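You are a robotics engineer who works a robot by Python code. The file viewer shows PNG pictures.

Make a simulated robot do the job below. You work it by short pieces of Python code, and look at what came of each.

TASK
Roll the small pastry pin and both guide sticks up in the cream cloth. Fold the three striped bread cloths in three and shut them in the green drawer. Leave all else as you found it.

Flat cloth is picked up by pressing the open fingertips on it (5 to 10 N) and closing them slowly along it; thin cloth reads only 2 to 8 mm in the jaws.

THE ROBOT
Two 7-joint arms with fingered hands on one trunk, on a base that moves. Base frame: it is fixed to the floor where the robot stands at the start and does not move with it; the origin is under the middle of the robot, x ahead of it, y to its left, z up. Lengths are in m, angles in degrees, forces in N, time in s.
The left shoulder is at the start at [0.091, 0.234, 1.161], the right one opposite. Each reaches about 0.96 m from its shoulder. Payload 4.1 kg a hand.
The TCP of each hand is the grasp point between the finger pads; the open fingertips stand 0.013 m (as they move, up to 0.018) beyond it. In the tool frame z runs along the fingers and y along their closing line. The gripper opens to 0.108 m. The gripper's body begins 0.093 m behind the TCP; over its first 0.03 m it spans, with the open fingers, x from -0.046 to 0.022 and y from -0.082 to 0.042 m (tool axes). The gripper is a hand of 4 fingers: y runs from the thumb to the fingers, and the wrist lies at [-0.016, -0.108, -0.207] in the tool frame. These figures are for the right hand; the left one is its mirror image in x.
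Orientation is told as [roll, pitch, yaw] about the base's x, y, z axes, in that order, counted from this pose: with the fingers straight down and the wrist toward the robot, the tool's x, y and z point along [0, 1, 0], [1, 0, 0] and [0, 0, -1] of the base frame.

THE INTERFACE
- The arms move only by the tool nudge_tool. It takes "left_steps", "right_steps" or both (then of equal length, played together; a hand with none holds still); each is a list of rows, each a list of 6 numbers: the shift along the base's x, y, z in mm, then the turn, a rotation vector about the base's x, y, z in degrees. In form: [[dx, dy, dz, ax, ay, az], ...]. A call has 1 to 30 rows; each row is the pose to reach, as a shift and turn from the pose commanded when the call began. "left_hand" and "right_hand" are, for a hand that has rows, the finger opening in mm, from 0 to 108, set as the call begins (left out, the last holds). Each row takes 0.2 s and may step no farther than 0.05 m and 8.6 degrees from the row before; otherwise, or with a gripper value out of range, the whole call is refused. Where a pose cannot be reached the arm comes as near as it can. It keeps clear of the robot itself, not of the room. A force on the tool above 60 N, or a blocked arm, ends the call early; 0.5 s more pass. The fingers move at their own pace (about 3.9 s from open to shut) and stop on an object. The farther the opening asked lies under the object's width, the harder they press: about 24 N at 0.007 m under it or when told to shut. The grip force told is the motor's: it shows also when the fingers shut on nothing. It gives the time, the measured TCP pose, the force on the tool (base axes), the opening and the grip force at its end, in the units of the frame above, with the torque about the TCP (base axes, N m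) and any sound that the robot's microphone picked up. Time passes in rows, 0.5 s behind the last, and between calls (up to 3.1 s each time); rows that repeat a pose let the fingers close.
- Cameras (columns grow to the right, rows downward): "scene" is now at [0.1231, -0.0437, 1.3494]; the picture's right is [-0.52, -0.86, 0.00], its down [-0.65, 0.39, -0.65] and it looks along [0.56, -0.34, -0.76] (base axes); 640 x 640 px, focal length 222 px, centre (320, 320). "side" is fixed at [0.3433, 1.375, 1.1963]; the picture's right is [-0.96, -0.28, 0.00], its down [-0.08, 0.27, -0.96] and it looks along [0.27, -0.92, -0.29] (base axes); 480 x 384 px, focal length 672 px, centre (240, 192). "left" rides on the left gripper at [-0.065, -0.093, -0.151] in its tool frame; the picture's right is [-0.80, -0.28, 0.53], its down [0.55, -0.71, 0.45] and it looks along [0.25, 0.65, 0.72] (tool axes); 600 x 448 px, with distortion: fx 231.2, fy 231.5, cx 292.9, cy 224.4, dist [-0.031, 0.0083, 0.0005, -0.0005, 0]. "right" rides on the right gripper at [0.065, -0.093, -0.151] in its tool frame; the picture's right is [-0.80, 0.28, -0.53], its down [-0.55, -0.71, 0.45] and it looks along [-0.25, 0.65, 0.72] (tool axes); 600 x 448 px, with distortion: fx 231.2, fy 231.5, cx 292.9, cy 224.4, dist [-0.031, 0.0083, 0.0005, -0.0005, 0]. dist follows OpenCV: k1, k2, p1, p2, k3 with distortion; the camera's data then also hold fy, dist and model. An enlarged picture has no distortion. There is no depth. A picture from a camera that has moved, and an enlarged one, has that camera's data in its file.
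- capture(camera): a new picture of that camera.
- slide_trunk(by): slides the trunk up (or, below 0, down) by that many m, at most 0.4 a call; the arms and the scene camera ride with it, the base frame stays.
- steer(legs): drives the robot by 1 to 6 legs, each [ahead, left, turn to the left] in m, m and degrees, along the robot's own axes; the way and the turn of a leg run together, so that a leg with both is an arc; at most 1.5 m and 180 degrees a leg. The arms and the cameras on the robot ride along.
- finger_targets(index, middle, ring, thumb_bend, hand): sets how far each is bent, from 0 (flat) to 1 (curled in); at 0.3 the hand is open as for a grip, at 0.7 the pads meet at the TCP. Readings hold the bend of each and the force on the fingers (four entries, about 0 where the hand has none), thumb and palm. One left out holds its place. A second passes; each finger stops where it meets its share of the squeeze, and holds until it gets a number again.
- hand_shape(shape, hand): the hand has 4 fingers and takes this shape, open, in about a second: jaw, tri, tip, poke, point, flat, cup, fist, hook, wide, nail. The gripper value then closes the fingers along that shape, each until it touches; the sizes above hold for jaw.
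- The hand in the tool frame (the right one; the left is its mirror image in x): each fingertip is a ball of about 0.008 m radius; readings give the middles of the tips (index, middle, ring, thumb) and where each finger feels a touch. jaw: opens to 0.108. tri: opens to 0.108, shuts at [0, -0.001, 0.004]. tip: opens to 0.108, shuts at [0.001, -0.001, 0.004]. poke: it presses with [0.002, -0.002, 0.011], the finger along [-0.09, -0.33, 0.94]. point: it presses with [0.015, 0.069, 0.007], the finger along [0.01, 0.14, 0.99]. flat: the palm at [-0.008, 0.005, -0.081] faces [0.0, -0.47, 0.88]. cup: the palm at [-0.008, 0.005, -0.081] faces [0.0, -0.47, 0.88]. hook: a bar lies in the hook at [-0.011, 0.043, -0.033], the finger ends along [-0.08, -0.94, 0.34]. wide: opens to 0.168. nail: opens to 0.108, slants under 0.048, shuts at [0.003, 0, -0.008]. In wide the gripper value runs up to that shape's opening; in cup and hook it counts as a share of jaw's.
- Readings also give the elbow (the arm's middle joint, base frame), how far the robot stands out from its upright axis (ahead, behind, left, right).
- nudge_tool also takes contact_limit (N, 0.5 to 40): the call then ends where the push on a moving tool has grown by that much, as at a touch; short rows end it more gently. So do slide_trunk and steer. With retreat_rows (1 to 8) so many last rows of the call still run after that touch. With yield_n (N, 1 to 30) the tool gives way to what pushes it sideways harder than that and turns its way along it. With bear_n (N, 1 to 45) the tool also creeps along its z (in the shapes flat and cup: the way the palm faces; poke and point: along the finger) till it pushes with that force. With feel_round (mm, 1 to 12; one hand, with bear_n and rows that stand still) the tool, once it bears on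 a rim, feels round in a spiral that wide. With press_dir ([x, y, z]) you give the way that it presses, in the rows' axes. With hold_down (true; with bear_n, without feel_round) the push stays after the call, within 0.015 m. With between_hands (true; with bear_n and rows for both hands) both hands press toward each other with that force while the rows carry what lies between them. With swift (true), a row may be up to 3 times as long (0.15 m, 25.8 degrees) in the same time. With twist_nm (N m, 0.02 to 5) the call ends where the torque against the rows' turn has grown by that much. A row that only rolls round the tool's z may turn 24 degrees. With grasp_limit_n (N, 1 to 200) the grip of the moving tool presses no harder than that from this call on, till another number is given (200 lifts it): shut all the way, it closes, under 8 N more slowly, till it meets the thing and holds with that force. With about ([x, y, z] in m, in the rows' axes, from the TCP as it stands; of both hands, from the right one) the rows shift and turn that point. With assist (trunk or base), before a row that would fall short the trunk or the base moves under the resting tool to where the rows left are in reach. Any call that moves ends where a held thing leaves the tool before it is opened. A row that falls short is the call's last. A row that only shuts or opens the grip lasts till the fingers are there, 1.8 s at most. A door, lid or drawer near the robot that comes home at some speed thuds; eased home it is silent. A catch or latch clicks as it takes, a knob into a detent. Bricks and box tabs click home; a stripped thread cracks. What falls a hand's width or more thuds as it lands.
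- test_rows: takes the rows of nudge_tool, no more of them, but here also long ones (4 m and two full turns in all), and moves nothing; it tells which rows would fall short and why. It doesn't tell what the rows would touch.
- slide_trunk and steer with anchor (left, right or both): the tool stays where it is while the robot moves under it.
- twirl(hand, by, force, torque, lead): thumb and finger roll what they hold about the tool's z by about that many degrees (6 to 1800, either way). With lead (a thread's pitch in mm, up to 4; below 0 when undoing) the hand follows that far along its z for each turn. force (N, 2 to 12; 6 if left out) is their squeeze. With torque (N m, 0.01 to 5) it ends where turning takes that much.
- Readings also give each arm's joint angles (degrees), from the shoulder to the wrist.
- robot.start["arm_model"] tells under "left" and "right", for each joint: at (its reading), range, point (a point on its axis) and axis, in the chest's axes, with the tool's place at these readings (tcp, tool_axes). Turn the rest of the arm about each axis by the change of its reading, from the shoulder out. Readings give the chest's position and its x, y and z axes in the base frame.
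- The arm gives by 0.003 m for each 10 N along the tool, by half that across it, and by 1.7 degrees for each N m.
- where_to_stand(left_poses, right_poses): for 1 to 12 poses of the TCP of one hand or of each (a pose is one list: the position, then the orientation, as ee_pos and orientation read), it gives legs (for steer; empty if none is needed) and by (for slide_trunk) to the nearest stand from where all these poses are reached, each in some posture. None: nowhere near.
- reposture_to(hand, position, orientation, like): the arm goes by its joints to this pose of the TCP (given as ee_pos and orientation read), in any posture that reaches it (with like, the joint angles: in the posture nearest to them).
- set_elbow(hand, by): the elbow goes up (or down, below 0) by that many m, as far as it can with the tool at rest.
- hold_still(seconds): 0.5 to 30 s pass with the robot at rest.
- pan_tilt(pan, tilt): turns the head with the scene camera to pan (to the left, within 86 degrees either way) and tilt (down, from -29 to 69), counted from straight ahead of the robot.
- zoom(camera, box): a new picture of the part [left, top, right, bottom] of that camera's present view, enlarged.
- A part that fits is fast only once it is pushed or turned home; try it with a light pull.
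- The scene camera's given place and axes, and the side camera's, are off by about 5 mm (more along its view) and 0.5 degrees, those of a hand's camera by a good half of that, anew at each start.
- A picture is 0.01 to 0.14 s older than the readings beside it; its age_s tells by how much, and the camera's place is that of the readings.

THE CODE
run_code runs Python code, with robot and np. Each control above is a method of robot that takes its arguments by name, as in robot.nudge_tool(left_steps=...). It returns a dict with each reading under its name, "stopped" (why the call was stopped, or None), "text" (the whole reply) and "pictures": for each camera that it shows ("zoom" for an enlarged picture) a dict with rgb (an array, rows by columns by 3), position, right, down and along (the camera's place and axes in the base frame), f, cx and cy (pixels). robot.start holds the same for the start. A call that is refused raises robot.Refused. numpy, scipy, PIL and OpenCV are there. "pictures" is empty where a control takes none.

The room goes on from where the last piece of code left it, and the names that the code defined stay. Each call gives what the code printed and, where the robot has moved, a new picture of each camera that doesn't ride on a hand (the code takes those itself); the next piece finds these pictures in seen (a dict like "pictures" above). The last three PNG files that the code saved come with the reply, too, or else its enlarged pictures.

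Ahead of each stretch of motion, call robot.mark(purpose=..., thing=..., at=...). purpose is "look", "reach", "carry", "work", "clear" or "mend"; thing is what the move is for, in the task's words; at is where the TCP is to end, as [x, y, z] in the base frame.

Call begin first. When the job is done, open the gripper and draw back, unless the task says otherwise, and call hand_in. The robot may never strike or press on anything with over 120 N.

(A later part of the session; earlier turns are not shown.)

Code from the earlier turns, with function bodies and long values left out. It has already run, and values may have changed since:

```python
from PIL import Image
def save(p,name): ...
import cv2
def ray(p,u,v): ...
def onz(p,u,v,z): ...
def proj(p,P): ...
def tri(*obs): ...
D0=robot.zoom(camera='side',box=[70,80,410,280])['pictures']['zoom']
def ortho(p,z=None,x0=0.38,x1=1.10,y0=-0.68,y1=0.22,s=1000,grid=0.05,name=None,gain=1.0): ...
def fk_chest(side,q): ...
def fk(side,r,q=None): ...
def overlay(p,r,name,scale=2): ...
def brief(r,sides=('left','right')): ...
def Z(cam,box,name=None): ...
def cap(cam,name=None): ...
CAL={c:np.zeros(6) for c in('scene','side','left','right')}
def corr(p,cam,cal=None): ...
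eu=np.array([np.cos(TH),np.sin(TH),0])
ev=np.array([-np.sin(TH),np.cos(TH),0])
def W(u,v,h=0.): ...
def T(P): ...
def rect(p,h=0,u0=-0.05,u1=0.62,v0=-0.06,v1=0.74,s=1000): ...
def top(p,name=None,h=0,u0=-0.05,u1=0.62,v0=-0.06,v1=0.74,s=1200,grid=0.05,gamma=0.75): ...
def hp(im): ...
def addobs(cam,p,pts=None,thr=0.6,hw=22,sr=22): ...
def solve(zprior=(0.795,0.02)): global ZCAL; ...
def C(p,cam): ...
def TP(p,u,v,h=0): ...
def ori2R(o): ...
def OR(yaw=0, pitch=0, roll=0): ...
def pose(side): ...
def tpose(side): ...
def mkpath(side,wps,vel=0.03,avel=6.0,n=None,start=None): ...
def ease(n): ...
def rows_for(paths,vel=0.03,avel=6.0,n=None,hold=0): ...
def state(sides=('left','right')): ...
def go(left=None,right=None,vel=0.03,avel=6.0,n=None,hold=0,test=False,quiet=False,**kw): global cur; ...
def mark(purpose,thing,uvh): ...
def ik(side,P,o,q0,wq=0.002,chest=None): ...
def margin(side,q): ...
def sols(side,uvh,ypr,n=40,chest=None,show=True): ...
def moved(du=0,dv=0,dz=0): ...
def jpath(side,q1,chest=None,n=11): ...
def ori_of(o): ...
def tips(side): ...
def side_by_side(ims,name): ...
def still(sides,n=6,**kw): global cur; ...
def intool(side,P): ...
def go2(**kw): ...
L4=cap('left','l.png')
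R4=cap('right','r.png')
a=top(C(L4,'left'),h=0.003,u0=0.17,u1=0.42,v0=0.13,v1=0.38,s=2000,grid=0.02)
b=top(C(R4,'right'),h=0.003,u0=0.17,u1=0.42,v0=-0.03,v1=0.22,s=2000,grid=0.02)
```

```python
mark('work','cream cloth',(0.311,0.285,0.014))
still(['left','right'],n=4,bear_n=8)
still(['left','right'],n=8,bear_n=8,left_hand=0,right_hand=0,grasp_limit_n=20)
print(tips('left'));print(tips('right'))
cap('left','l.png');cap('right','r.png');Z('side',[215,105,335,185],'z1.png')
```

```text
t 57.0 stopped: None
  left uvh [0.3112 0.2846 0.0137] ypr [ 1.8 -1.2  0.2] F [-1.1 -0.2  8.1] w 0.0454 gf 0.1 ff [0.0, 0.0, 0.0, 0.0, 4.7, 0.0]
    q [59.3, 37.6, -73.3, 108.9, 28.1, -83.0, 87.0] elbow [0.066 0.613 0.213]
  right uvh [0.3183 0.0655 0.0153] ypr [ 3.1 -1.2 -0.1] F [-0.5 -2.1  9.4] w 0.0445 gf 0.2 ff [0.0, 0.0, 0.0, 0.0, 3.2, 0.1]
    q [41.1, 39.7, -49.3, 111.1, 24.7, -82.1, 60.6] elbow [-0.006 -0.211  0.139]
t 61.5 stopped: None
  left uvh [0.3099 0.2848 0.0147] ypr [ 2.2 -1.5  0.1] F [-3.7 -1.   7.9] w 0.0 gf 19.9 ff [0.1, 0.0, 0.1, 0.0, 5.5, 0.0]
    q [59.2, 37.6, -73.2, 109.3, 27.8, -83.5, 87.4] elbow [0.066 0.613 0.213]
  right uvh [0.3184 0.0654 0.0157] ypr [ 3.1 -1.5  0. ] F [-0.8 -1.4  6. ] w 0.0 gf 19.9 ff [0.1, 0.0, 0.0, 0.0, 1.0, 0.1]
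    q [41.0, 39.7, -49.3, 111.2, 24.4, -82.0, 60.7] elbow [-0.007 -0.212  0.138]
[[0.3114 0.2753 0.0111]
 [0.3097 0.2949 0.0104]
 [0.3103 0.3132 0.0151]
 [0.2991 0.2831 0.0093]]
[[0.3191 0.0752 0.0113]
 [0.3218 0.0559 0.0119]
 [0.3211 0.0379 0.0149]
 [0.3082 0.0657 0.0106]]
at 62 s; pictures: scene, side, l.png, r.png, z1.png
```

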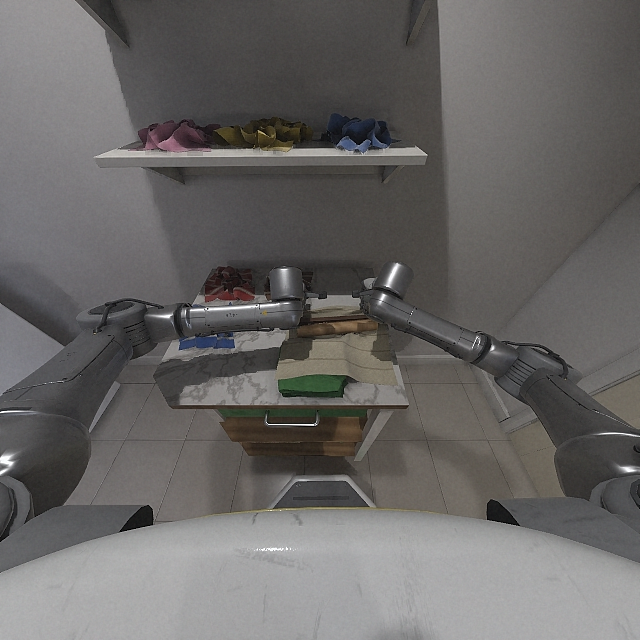

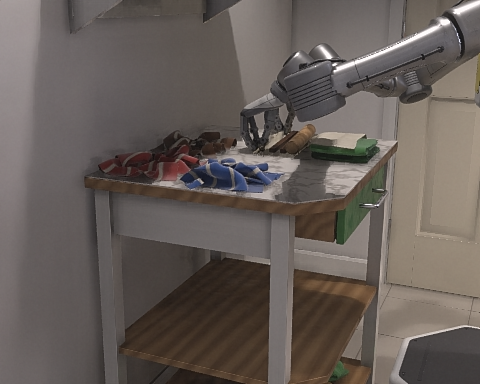

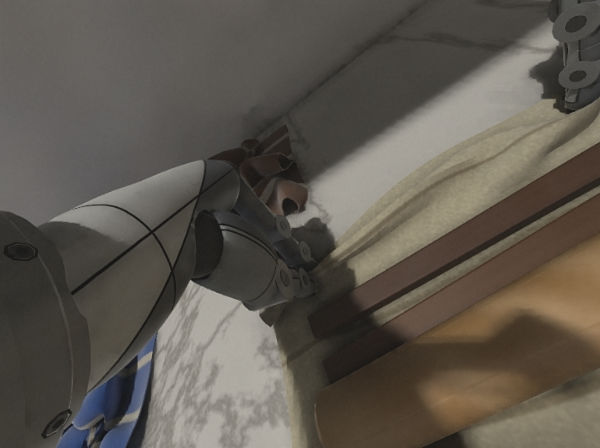

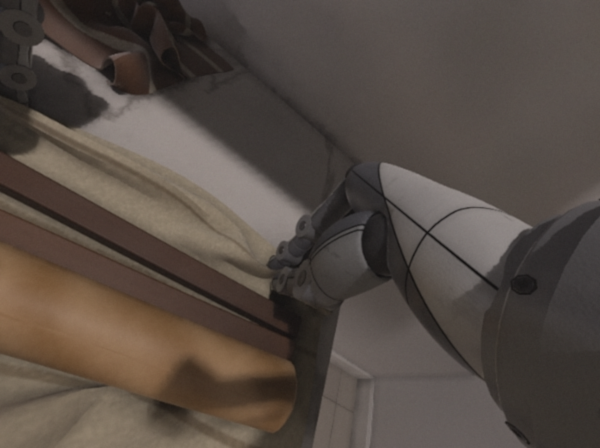

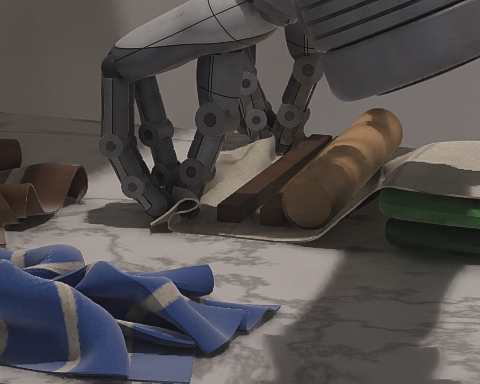

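```python
mark('work','cream cloth',(0.36,0.285,0.05))
go2(left=[(0.325,0.285,0.035),(0.36,0.285,0.05)],right=[(0.333,0.065,0.033),(0.365,0.065,0.045)],vel=0.01)
cap('left','l.png');Z('scene',[250,240,420,410],'r.png');Z('side',[205,105,365,195],'z1.png')
```

```text
t 64.6 stopped: None
  left uvh [0.361  0.2849 0.0461] ypr [ 2.3 -1.6  0.2] F [-0.7 -1.6  0.7] w 0.0 gf 20.3 ff [0.0, 0.0, 0.0, 0.0, 0.1, 0.1]
    q [63.4, 36.3, -70.2, 101.8, 32.7, -81.0, 82.0] elbow [0.082 0.597 0.235]
  right uvh [0.3656 0.0651 0.042 ] ypr [ 3.  -1.4 -0.1] F [-1.8 -0.9  0.2] w 0.0 gf 20.3 ff [0.1, 0.0, 0.0, 0.0, 0.0, 0.0]
    q [46.6, 38.2, -47.6, 103.9, 28.7, -80.8, 57.0] elbow [ 0.021 -0.195  0.16 ]
  >> ["left joints allow a turn about the tool's z of: [150.0, -70.0]", "right joints allow a turn about the tool's z of: [40.0, -150.0]"]
at 65 s; pictures: scene, side, l.png, r.png, z1.png
```

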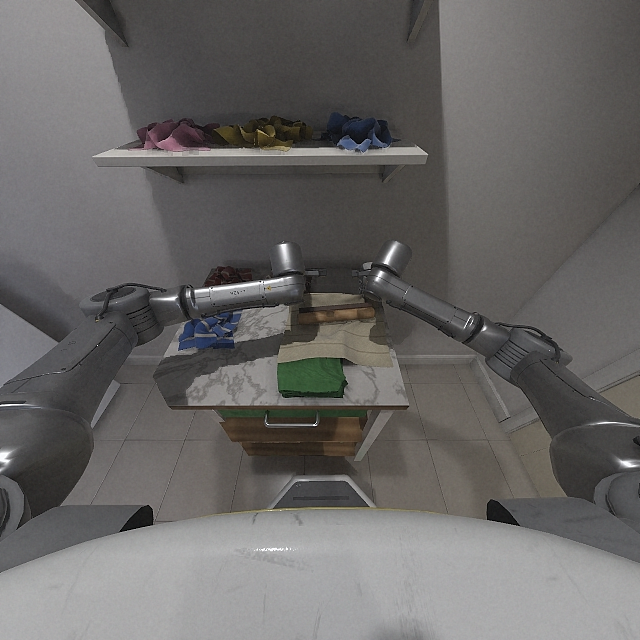

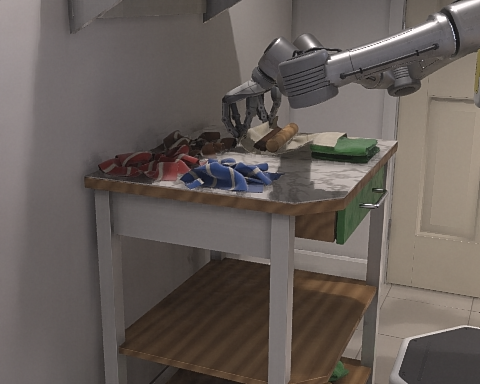

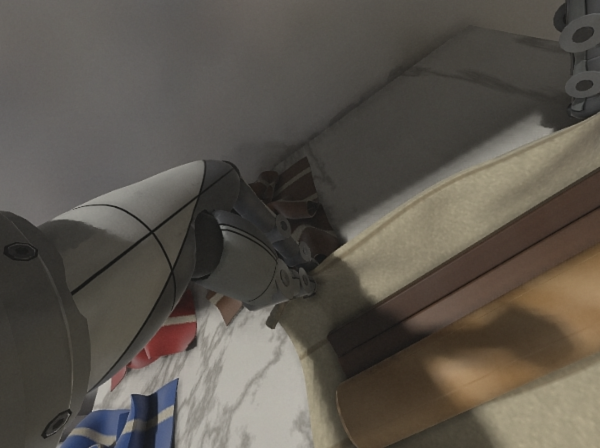

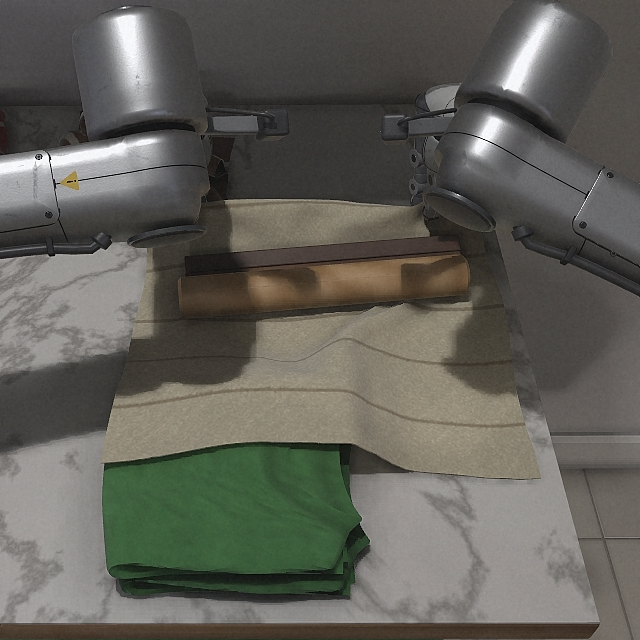

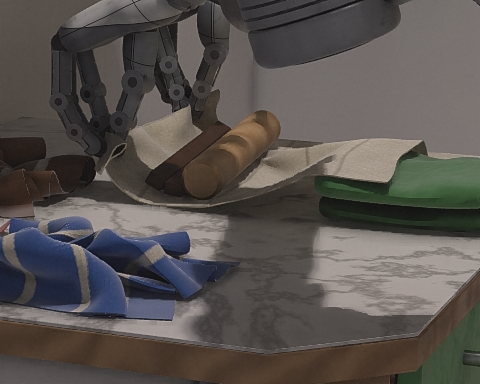

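```python
mark('work','cream cloth',(0.418,0.287,0.06))
go2(left=[(0.385,0.286,0.055),(0.418,0.288,0.06)],right=[(0.417,0.067,0.055)],vel=0.012)
cap('left','l.png');A3=C(Z('scene',[250,240,420,410],'r.png'),'scene');D4=Z('side',[185,105,345,195],'z1.png')
```

```text
t 66.7 stopped: None
  left uvh [0.418  0.2883 0.0601] ypr [ 2.3 -1.6  0.2] F [-1.  -1.7 -0.4] w 0.0 gf 20.2 ff [0.0, 0.0, 0.0, 0.1, 0.0, 0.0]
    q [67.4, 33.9, -69.5, 90.2, 36.9, -75.3, 76.0] elbow [0.096 0.575 0.253]
  right uvh [0.4169 0.0672 0.0547] ypr [ 3.  -1.5 -0.1] F [-3.1 -1.3 -3.2] w 0.0 gf 19.9 ff [0.0, 0.1, 0.1, 0.0, 0.0, 0.0]
    q [52.0, 35.4, -47.2, 93.1, 31.7, -77.2, 52.7] elbow [ 0.048 -0.17   0.18 ]
  >> ["left joints allow a turn about the tool's z of: [110.0, -60.0]", "right joints allow a turn about the tool's z of: [40.0, -110.0]"]
at 67 s; pictures: scene, side, l.png, r.png, z1.png
```

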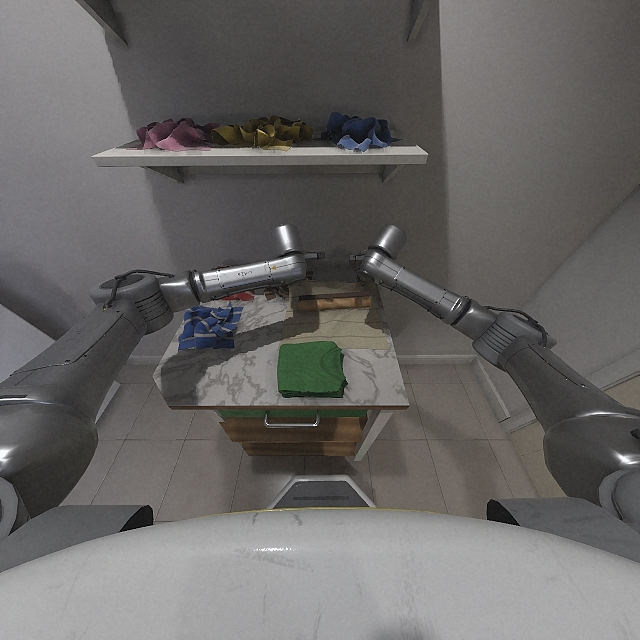

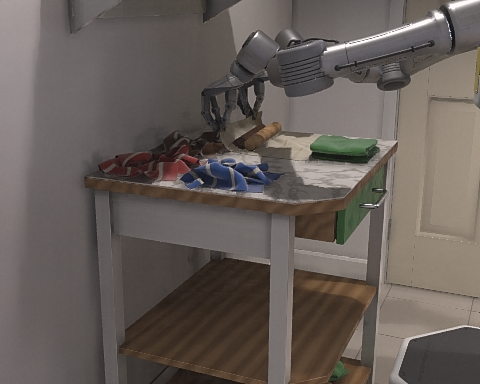

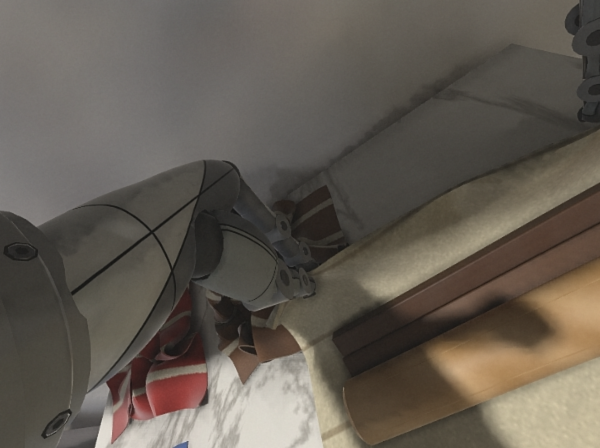

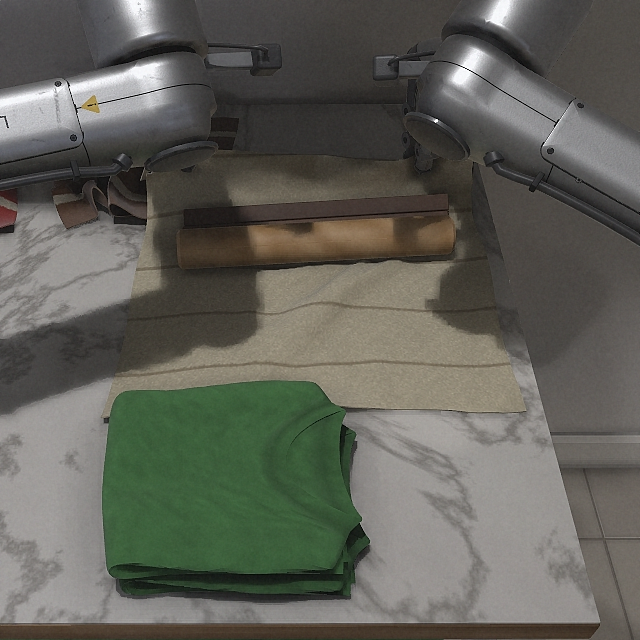

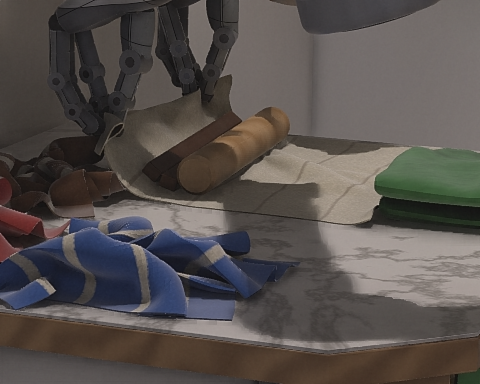

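```python
print('pin ends',TP(A3,180,248,0.02),TP(A3,456,236,0.02),'tail',TP(A3,104,416,.002),TP(A3,525,411,.002))
mark('work','cream cloth',(0.335,0.288,0.065))
go2(left=[(0.395,0.288,0.075,2,-6,0),(0.365,0.288,0.078,2,-12,0),(0.335,0.288,0.068,2,-20,0)],right=[(0.40,0.066,0.073,2,-6,0),(0.371,0.066,0.078,2,-12,0),(0.342,0.066,0.068,2,-20,0)],vel=0.012,avel=3)
cap('left','l.png');A3=C(Z('scene',[250,240,420,410],'r.png'),'scene');D4=Z('side',[205,105,325,185],'z1.png')
```

```text
pin ends [0.3263 0.2937 0.02  ] [0.3379 0.0436 0.02  ] tail [0.1594 0.3454 0.002 ] [0.1594 0.0159 0.002 ]
t 69.1 stopped: None
  left uvh [0.3347 0.2876 0.068 ] ypr [  2.  -19.9  -0.1] F [-0.5 -1.  -0.1] w 0.0 gf 20.2 ff [0.0, 0.1, 0.0, 0.0, 0.1, 0.0]
    q [58.8, 39.3, -75.4, 113.0, 8.0, -84.3, 92.2] elbow [0.061 0.623 0.215]
  right uvh [0.3422 0.0655 0.0678] ypr [  1.9 -20.   -0.2] F [ 0.3 -1.   0.6] w 0.0 gf 20.1 ff [0.0, 0.0, 0.0, 0.0, 0.1, 0.1]
    q [38.0, 40.2, -49.0, 115.0, 5.0, -76.0, 65.3] elbow [-0.022 -0.218  0.128]
  >> ["left joints allow a turn about the tool's z of: [100.0, -80.0]", "right joints allow a turn about the tool's z of: [50.0, -260.0]"]
at 69 s; pictures: scene, side, l.png, r.png, z1.png
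```

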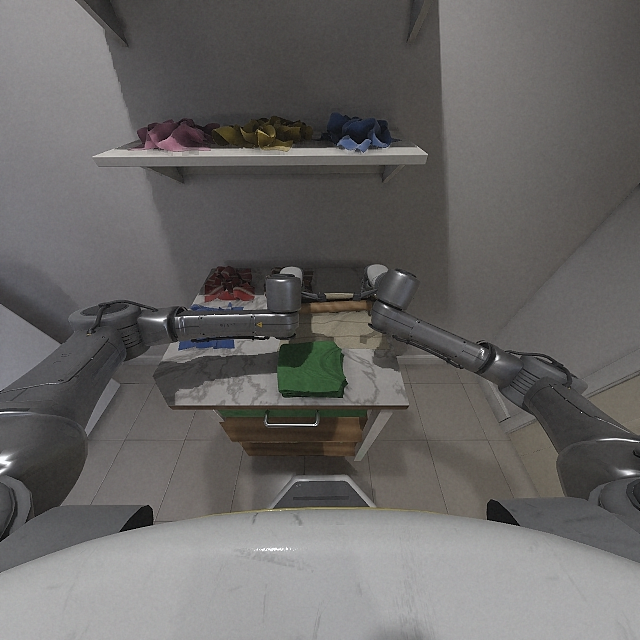

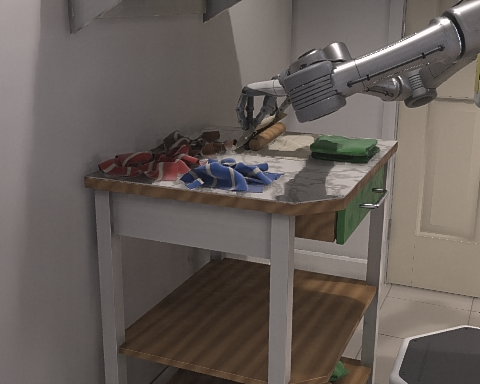

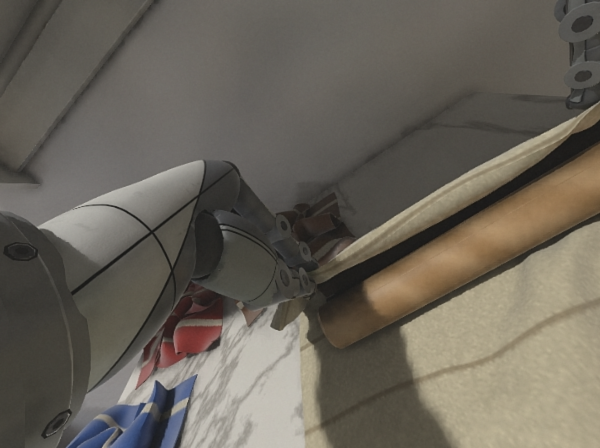

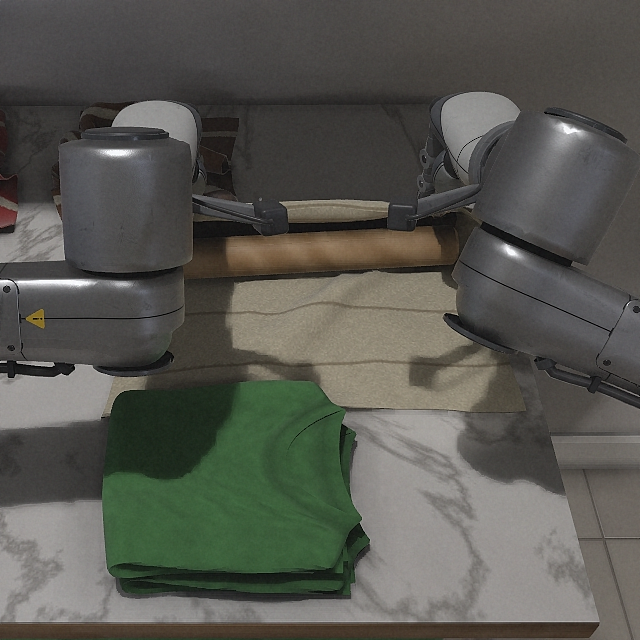

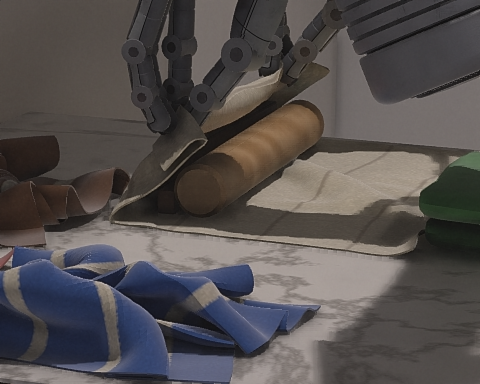

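```python
D4=Z('side',[225,112,295,168],'z1.png')
Z('left',[230,150,470,370],'z2.png');Z('right',[130,150,370,370],'z3.png')
print('pin ends',TP(A3,458,246,0.02))
```

```text
pin ends [0.3252 0.0437 0.02  ]
at 69 s; pictures: z1.png, z2.png, z3.png
```

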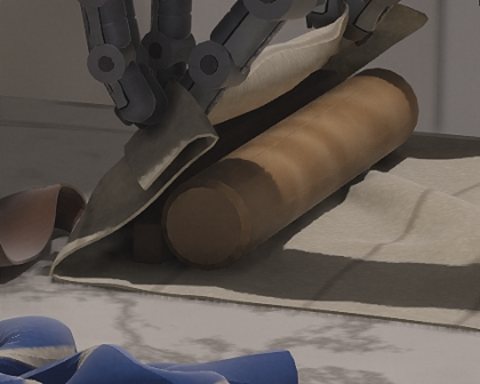

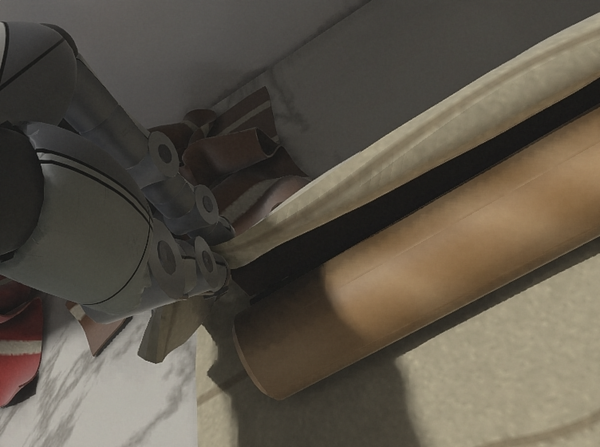

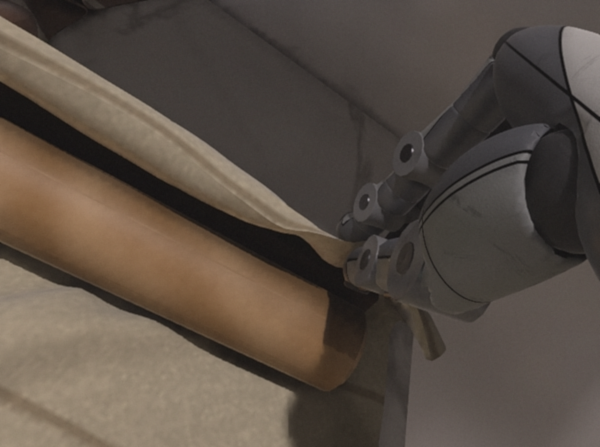

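```python
mark('work','cream cloth',(0.288,0.288,0.054))
go2(left=[(0.312,0.288,0.06,2,-23,0),(0.288,0.288,0.054,2,-25,0)],right=[(0.321,0.066,0.06,2,-23,0),(0.298,0.066,0.054,2,-25,0)],vel=0.01,avel=3)
D4=Z('side',[225,112,315,184],'z1.png')
Z('left',[230,150,470,370],'z2.png');Z('right',[130,150,370,370],'z3.png')
```

```text
t 71.0 stopped: None
  left uvh [0.2888 0.2884 0.0539] ypr [  1.9 -24.8   0.1] F [-0.1 -0.8  0.9] w 0.0 gf 19.3 ff [0.0, 0.1, 0.0, 0.0, 0.0, 0.0]
    q [54.3, 39.3, -79.4, 119.0, -3.1, -89.6, 95.8] elbow [0.044 0.632 0.188]
  right uvh [0.2981 0.0658 0.0543] ypr [  1.8 -24.6   0.3] F [ 1.3 -0.4 -0.9] w 0.0 gf 20.1 ff [0.1, 0.0, 0.0, 0.0, 0.1, 0.1]
    q [31.0, 41.1, -51.0, 121.2, -5.9, -75.3, 69.0] elbow [-0.061 -0.231  0.103]
  >> ["left joints allow a turn about the tool's z of: [120.0, -50.0]", "right joints allow a turn about the tool's z of: [50.0, -90.0]"]
at 71 s; pictures: scene, side, z1.png, z2.png, z3.png
```

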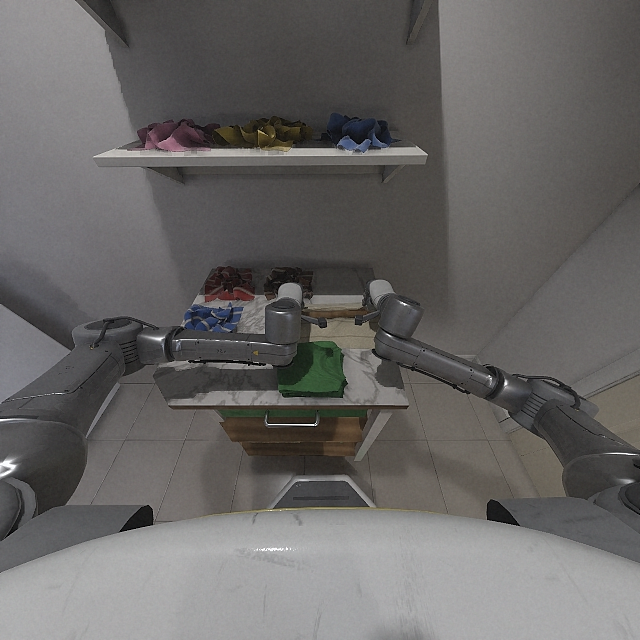

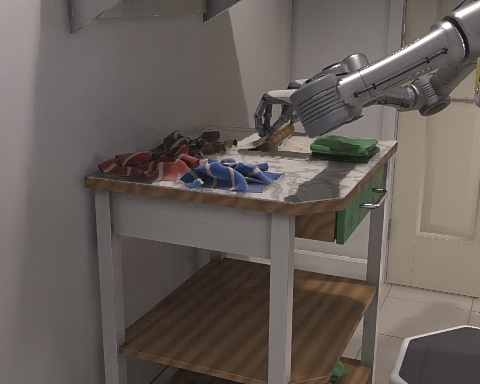

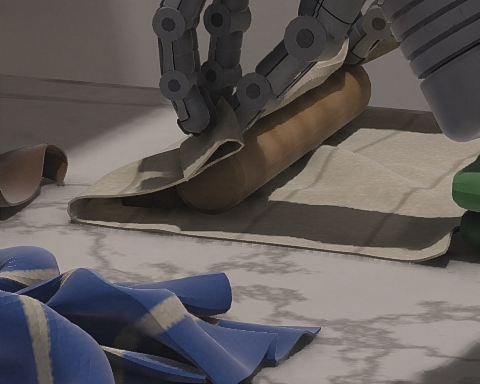

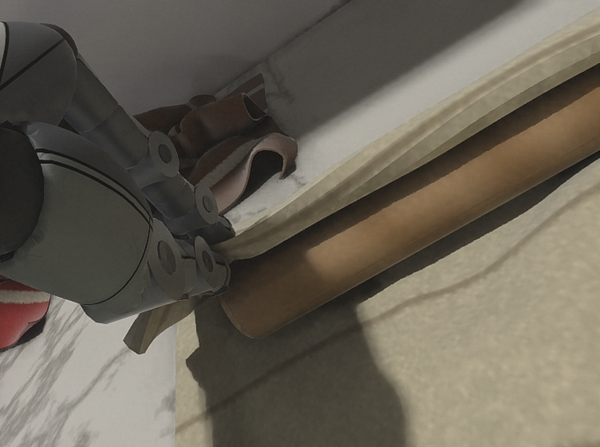

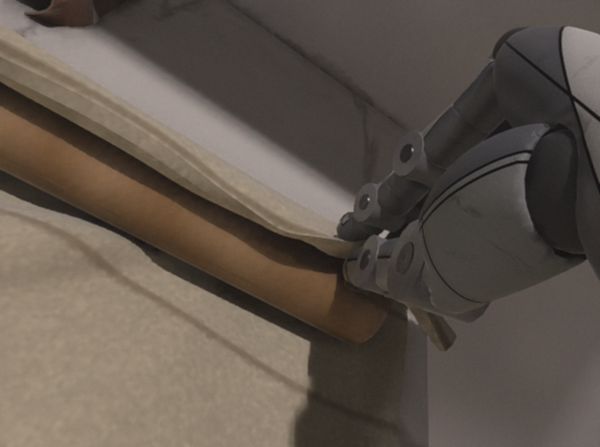

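```python
def onv(p,px,py,v):
    o,d=ray(p,px,py);t=(v-T(o)[1])/(d@ev);return T(o+d*t).round(4)
# side camera offset from known table points
for nm,P,px in(('chamfer front',W(0.0013,0.5967),(388,220)),('FR',W(-0.004,0.003),(463,137))): print(nm,proj(D0,P).round(1),px)
ft=[W(*t) for t in tips('left')];print('tips',proj(D4,ft).round(0))
print('rear',onv(D4,68,208,0.337),'ridge',onv(D4,242,145,0.337),'pin',onv(D4,212,184,0.293),'tail',onv(D4,440,259,0.345),'hem edge',onv(D4,185,172,0.337))
```

```text
chamfer front [[387.1 211.8]] (388, 220)
FR [[459.6 132.5]] (463, 137)
tips [[209.  97.]
 [197. 108.]
 [186. 105.]
 [223. 115.]]
rear [0.3418 0.337  0.0041] ridge [0.2536 0.337  0.0421] pin [0.2842 0.293  0.0115] tail [ 0.1535  0.345  -0.0018] hem edge [0.282  0.337  0.0268]
at 71 s; pictures: none, as the robot has not moved
```

```python
CAL['side']=np.array([0,0,0,np.radians(0.40),np.radians(-0.08),0])
print(proj(corr(D0,'side'),[W(0.0013,0.5967),W(-0.004,0.003)]).round(1))
mark('work','cream cloth',(0.26,0.288,0.052))
go2(left=[(0.275,0.288,0.057,2,-25,0),(0.258,0.288,0.054,2,-25,0)],right=[(0.283,0.066,0.057,2,-25,0),(0.265,0.066,0.054,2,-25,0)],vel=0.01,avel=3)
Z('side',[225,112,315,184],'z0.png')
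mark('clear','cream cloth',(0.258,0.288,0.054))
still(['left','right'],n=1,left_hand=45,right_hand=45)
D4=Z('side',[225,112,315,184],'z1.png')
side_by_side([Image.open('z0.png'),Image.open('z1.png')],'z1.png')
Z('left',[230,150,470,370],'z2.png');Z('right',[130,150,370,370],'z3.png')
```

```text
[[388.5 218.4]
 [461.  139.1]]
t 72.5 stopped: None
  left uvh [0.2576 0.2876 0.0545] ypr [  1.8 -25.2   0.1] F [-0.5 -1.4  0.2] w 0.0 gf 20.1 ff [0.1, 0.0, 0.0, 0.1, 0.0, 0.1]
    q [52.9, 39.3, -80.9, 123.6, -5.7, -94.1, 96.6] elbow [0.038 0.633 0.18 ]
  right uvh [0.2645 0.0664 0.0539] ypr [  2.1 -25.2   0.1] F [ 0.9 -1.8 -0.5] w 0.0 gf 19.9 ff [0.0, 0.0, 0.1, 0.1, 0.1, 0.0]
    q [27.7, 41.5, -51.8, 126.3, -9.5, -77.9, 69.0] elbow [-0.081 -0.236  0.093]
  >> ["left joints allow a turn about the tool's z of: [120.0, -30.0]", "right joints allow a turn about the tool's z of: [50.0, -90.0]"]
t 73.8 stopped: None
  left uvh [0.2578 0.2876 0.0545] ypr [  1.8 -25.2   0.1] F [-0.5 -1.3  0.1] w 0.0439 gf 0.0 ff [0.0, 0.0, 0.0, 0.0, 0.1, 0.0]
    q [52.9, 39.3, -80.9, 123.6, -5.6, -94.1, 96.5] elbow [0.038 0.633 0.18 ]
  right uvh [0.2648 0.0663 0.0541] ypr [  2.2 -25.2   0.1] F [ 0.7 -1.8 -0.4] w 0.0456 gf 0.0 ff [0.0, 0.0, 0.0, 0.1, 0.0, 0.0]
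    q [27.7, 41.6, -51.7, 126.3, -9.4, -77.9, 69.0] elbow [-0.081 -0.236  0.093]
at 74 s; pictures: scene, side, z1.png, z2.png, z3.png
```

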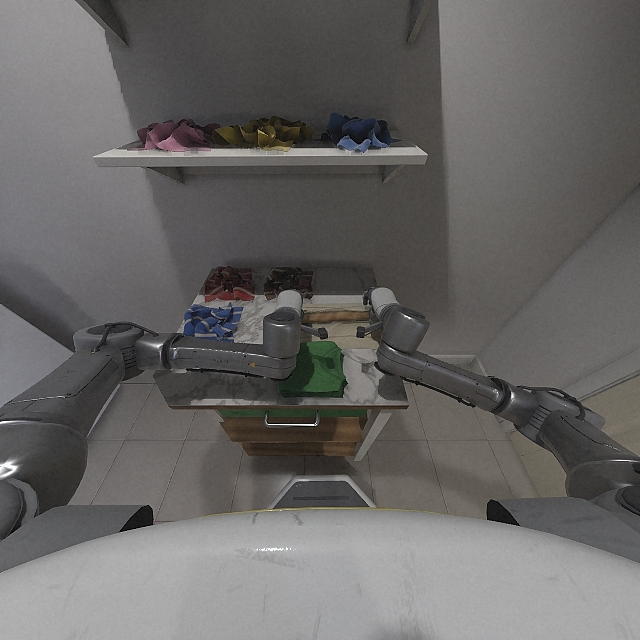

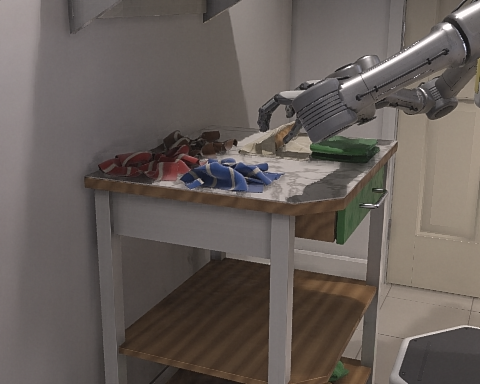

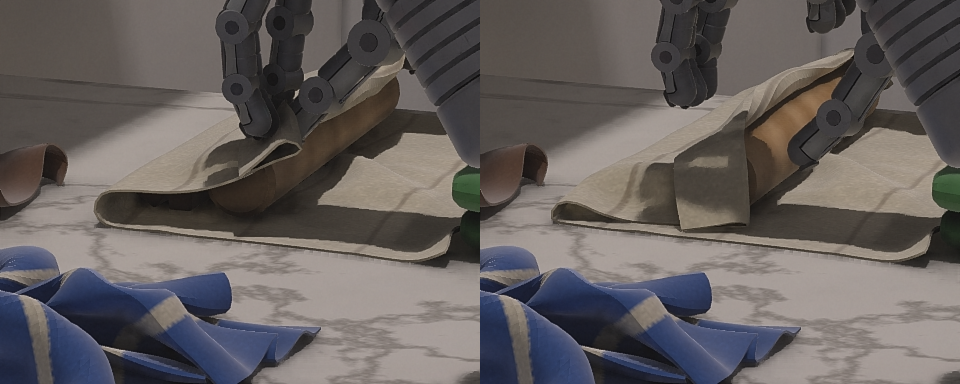

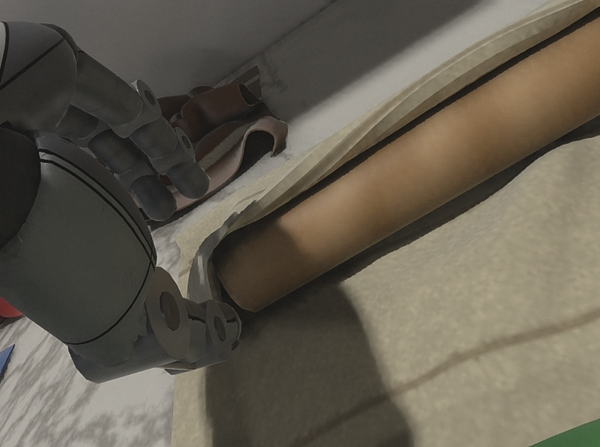

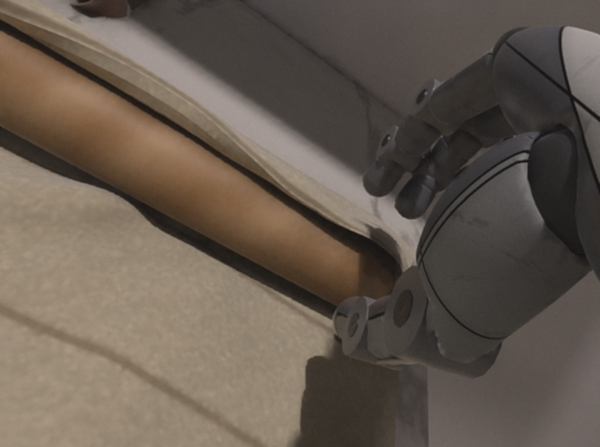

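```python
A3=C(Z('scene',[275,275,395,395],'z1.png'),'scene');D4=C(Z('side',[225,112,315,184],'z2.png'),'side')
print('rear',onv(D4,73,215,0.337),'ridge',onv(D4,268,223,0.33),'hem edge',onv(D4,200,228,0.33),'top ridge',onv(D4,267,112,0.29),'top hem edge',onv(D4,198,150,0.295))
print(tips('left'),tips('right'))
```

```text
rear [0.3417 0.337  0.0131] ridge [0.2451 0.33   0.016 ] hem edge [0.2793 0.33   0.0106] top ridge [0.2602 0.29   0.0608] top hem edge [0.2934 0.295  0.0405]
[[0.2871 0.2798 0.0637]
 [0.287  0.2986 0.0637]
 [0.2852 0.3175 0.0678]
 [0.2309 0.2899 0.0379]] [[0.2932 0.0769 0.063 ]
 [0.294  0.0575 0.0636]
 [0.2932 0.0399 0.0664]
 [0.2388 0.062  0.0393]]
at 74 s; pictures: z1.png, z2.png
```

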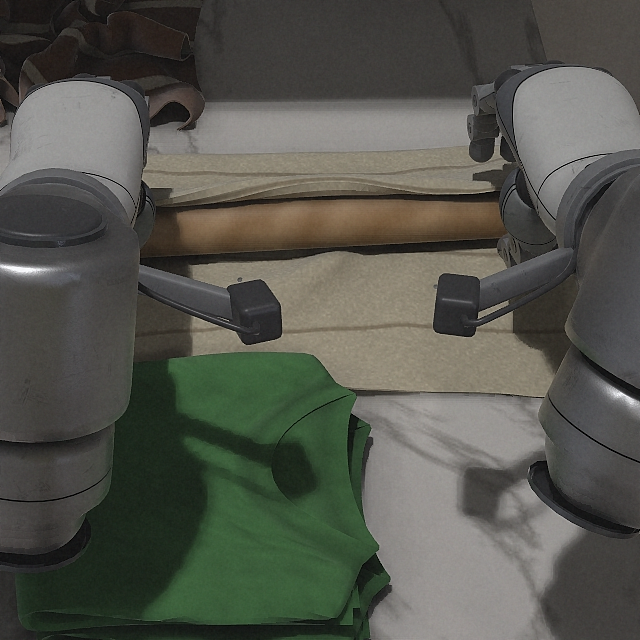

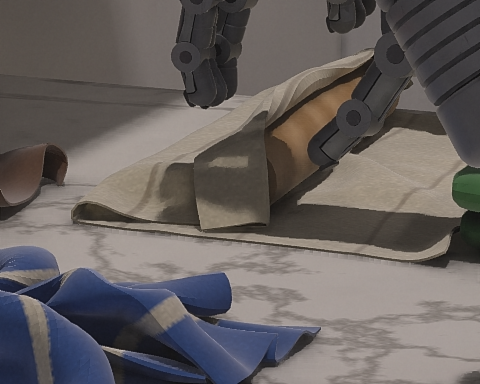

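```python
def gam(p,name,g=0.6):
    Image.fromarray((255*(np.asarray(p['rgb'])/255.)**g).astype('uint8')).save(name)
A4=C(Z('scene',[298,290,378,340]),'scene');gam(A4,'z1.png');print(A4['rgb'].shape)
L5=C(Z('left',[280,140,600,380]),'left');gam(L5,'z2.png')
R5=C(Z('right',[0,140,320,380]),'right');gam(R5,'z3.png')
print('pin front silhouette',TP(A3,330,247,0.007),'rear silhouette',TP(A3,330,150,0.016),TP(A3,160,154,0.016),TP(A3,460,147,0.016))
for px in((160,256),(330,247),(490,241)):
    o,d=ray(A3,*px);o=T(o);d=np.array([d@eu,d@ev,d[2]]);n=np.array([-d[2],d[0]]);n/=np.linalg.norm(n)
    # circle of radius .0175 at h .0205 tangent to the ray
    uc=o[0]+(0.0175-(0.0205-o[2])*n[1])/n[0];print('pin centre u',round(uc,4),'v',TP(A3,*px,0.01)[1])
```

```text
(640, 640, 3)
pin front silhouette [0.2663 0.1644 0.007 ] rear silhouette [0.3418 0.1602 0.016 ] [0.3398 0.2701 0.016 ] [0.3433 0.0758 0.016 ]
pin centre u 0.272 v 0.2677
pin centre u 0.2777 v 0.1647
pin centre u 0.2811 v 0.067
at 74 s; pictures: z1.png, z2.png, z3.png
```

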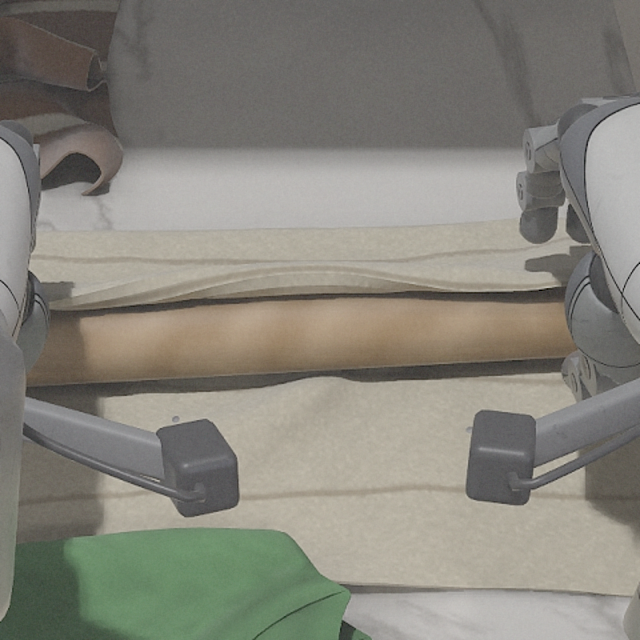

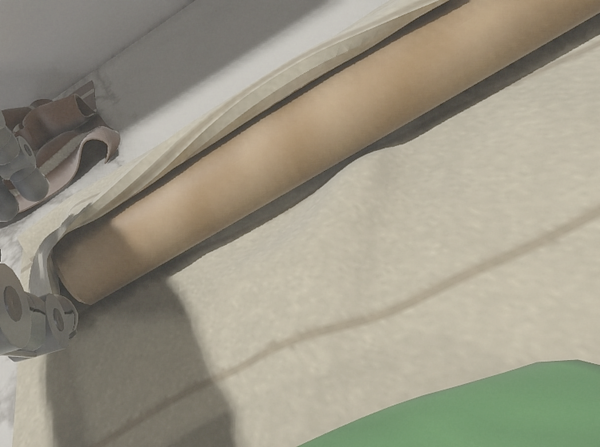

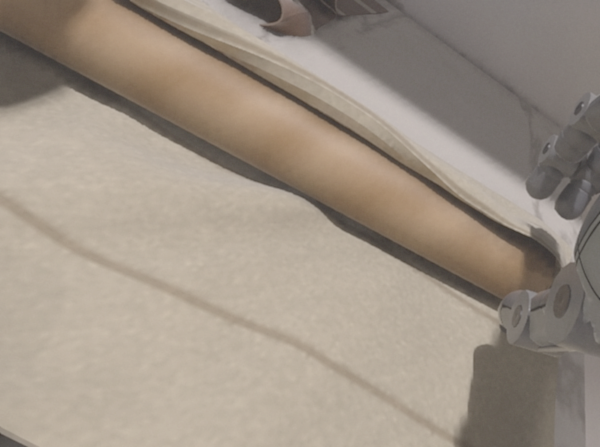

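```python
mark('mend','cream cloth',(0.28,0.27,0.075))
go2(left=[(0.26,0.285,0.072,2,-15,0),(0.28,0.27,0.078,2,12,0)],right=[(0.267,0.068,0.072,2,-15,0),(0.287,0.075,0.078,2,12,0)],vel=0.02,avel=6)
L5=C(Z('left',[200,130,560,400]),'left');gam(L5,'z2.png')
R5=C(Z('right',[40,130,400,400]),'right');gam(R5,'z3.png')
D4=C(Z('side',[225,112,315,184]),'side');gam(D4,'z1.png')
```

```text
t 76.6 stopped: None
  left uvh [0.2798 0.2713 0.0767] ypr [ 1.9 11.8  0.1] F [ 0.7 -2.  -0.9] w 0.0439 gf 0.1 ff [0.0, 0.1, 0.0, 0.0, 0.0, 0.1]
    q [63.3, 36.0, -62.2, 111.8, 48.2, -95.3, 82.1] elbow [0.084 0.596 0.239]
  right uvh [0.2871 0.0748 0.0773] ypr [ 2.1 12.  -0.2] F [-1.5 -0.9  2.4] w 0.0456 gf 0.0 ff [0.1, 0.0, 0.1, 0.0, 0.0, 0.0]
    q [47.8, 37.4, -41.6, 113.8, 42.3, -101.1, 59.6] elbow [ 0.029 -0.19   0.166]
  >> ["left joints allow a turn about the tool's z of: [180.0, -50.0]", "right joints allow a turn about the tool's z of: [40.0, -220.0]"]
at 77 s; pictures: scene, side, z2.png, z3.png, z1.png
```

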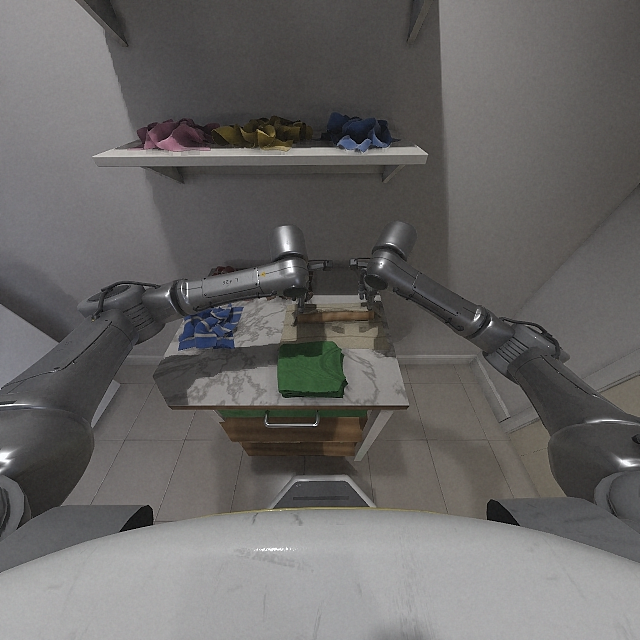

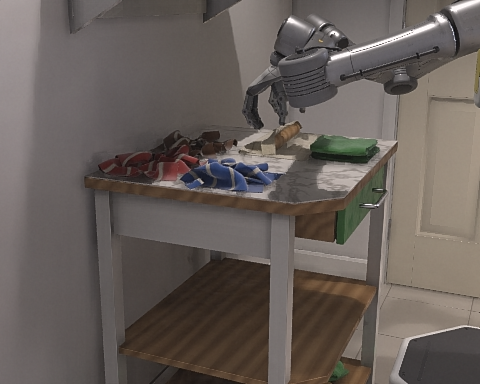

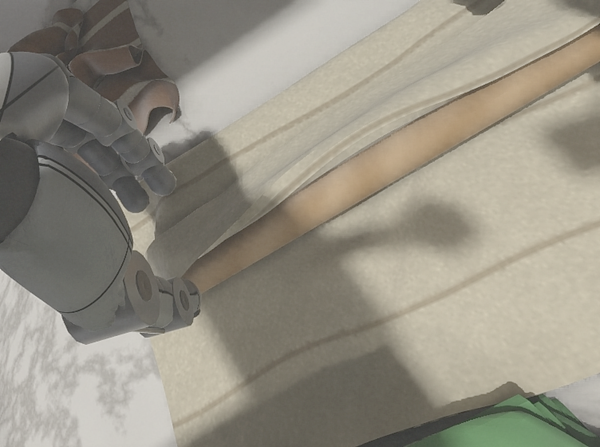

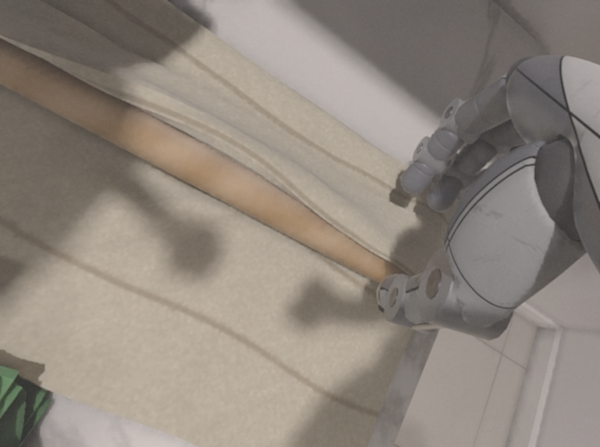

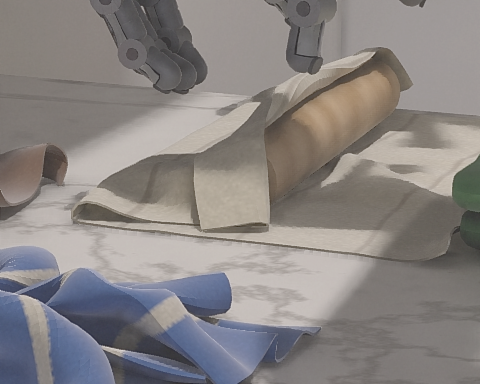

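```python
def enh(I,lo=None):
    a=np.asarray(I).astype('float32');g=cv2.GaussianBlur(a,(0,0),1.2);b=cv2.GaussianBlur(a,(0,0),14)
    return Image.fromarray(np.clip(140+(g-b)*4+(b-b.mean())*0.6,0,255).astype('uint8'))
L6=C(Z('left',[240,100,600,369]),'left');R6=C(Z('right',[0,100,360,369]),'right')
a=top(L6,h=0.03,u0=0.22,u1=0.38,v0=0.0,v1=0.36,s=2800,grid=0.02)
b=top(R6,h=0.03,u0=0.22,u1=0.38,v0=0.0,v1=0.36,s=2800,grid=0.02)
I=Image.new('RGB',(a.size[0],a.size[1]*2));I.paste(enh(a),(0,0));I.paste(enh(b),(0,a.size[1]));I.save('o1.png')
D5=C(Z('side',[232,116,308,164]),'side');enh(Image.fromarray(D5['rgb']).resize((960,768),Image.LANCZOS)).save('z1.png')
```

```text
at 77 s; pictures: o1.png, z1.png
```

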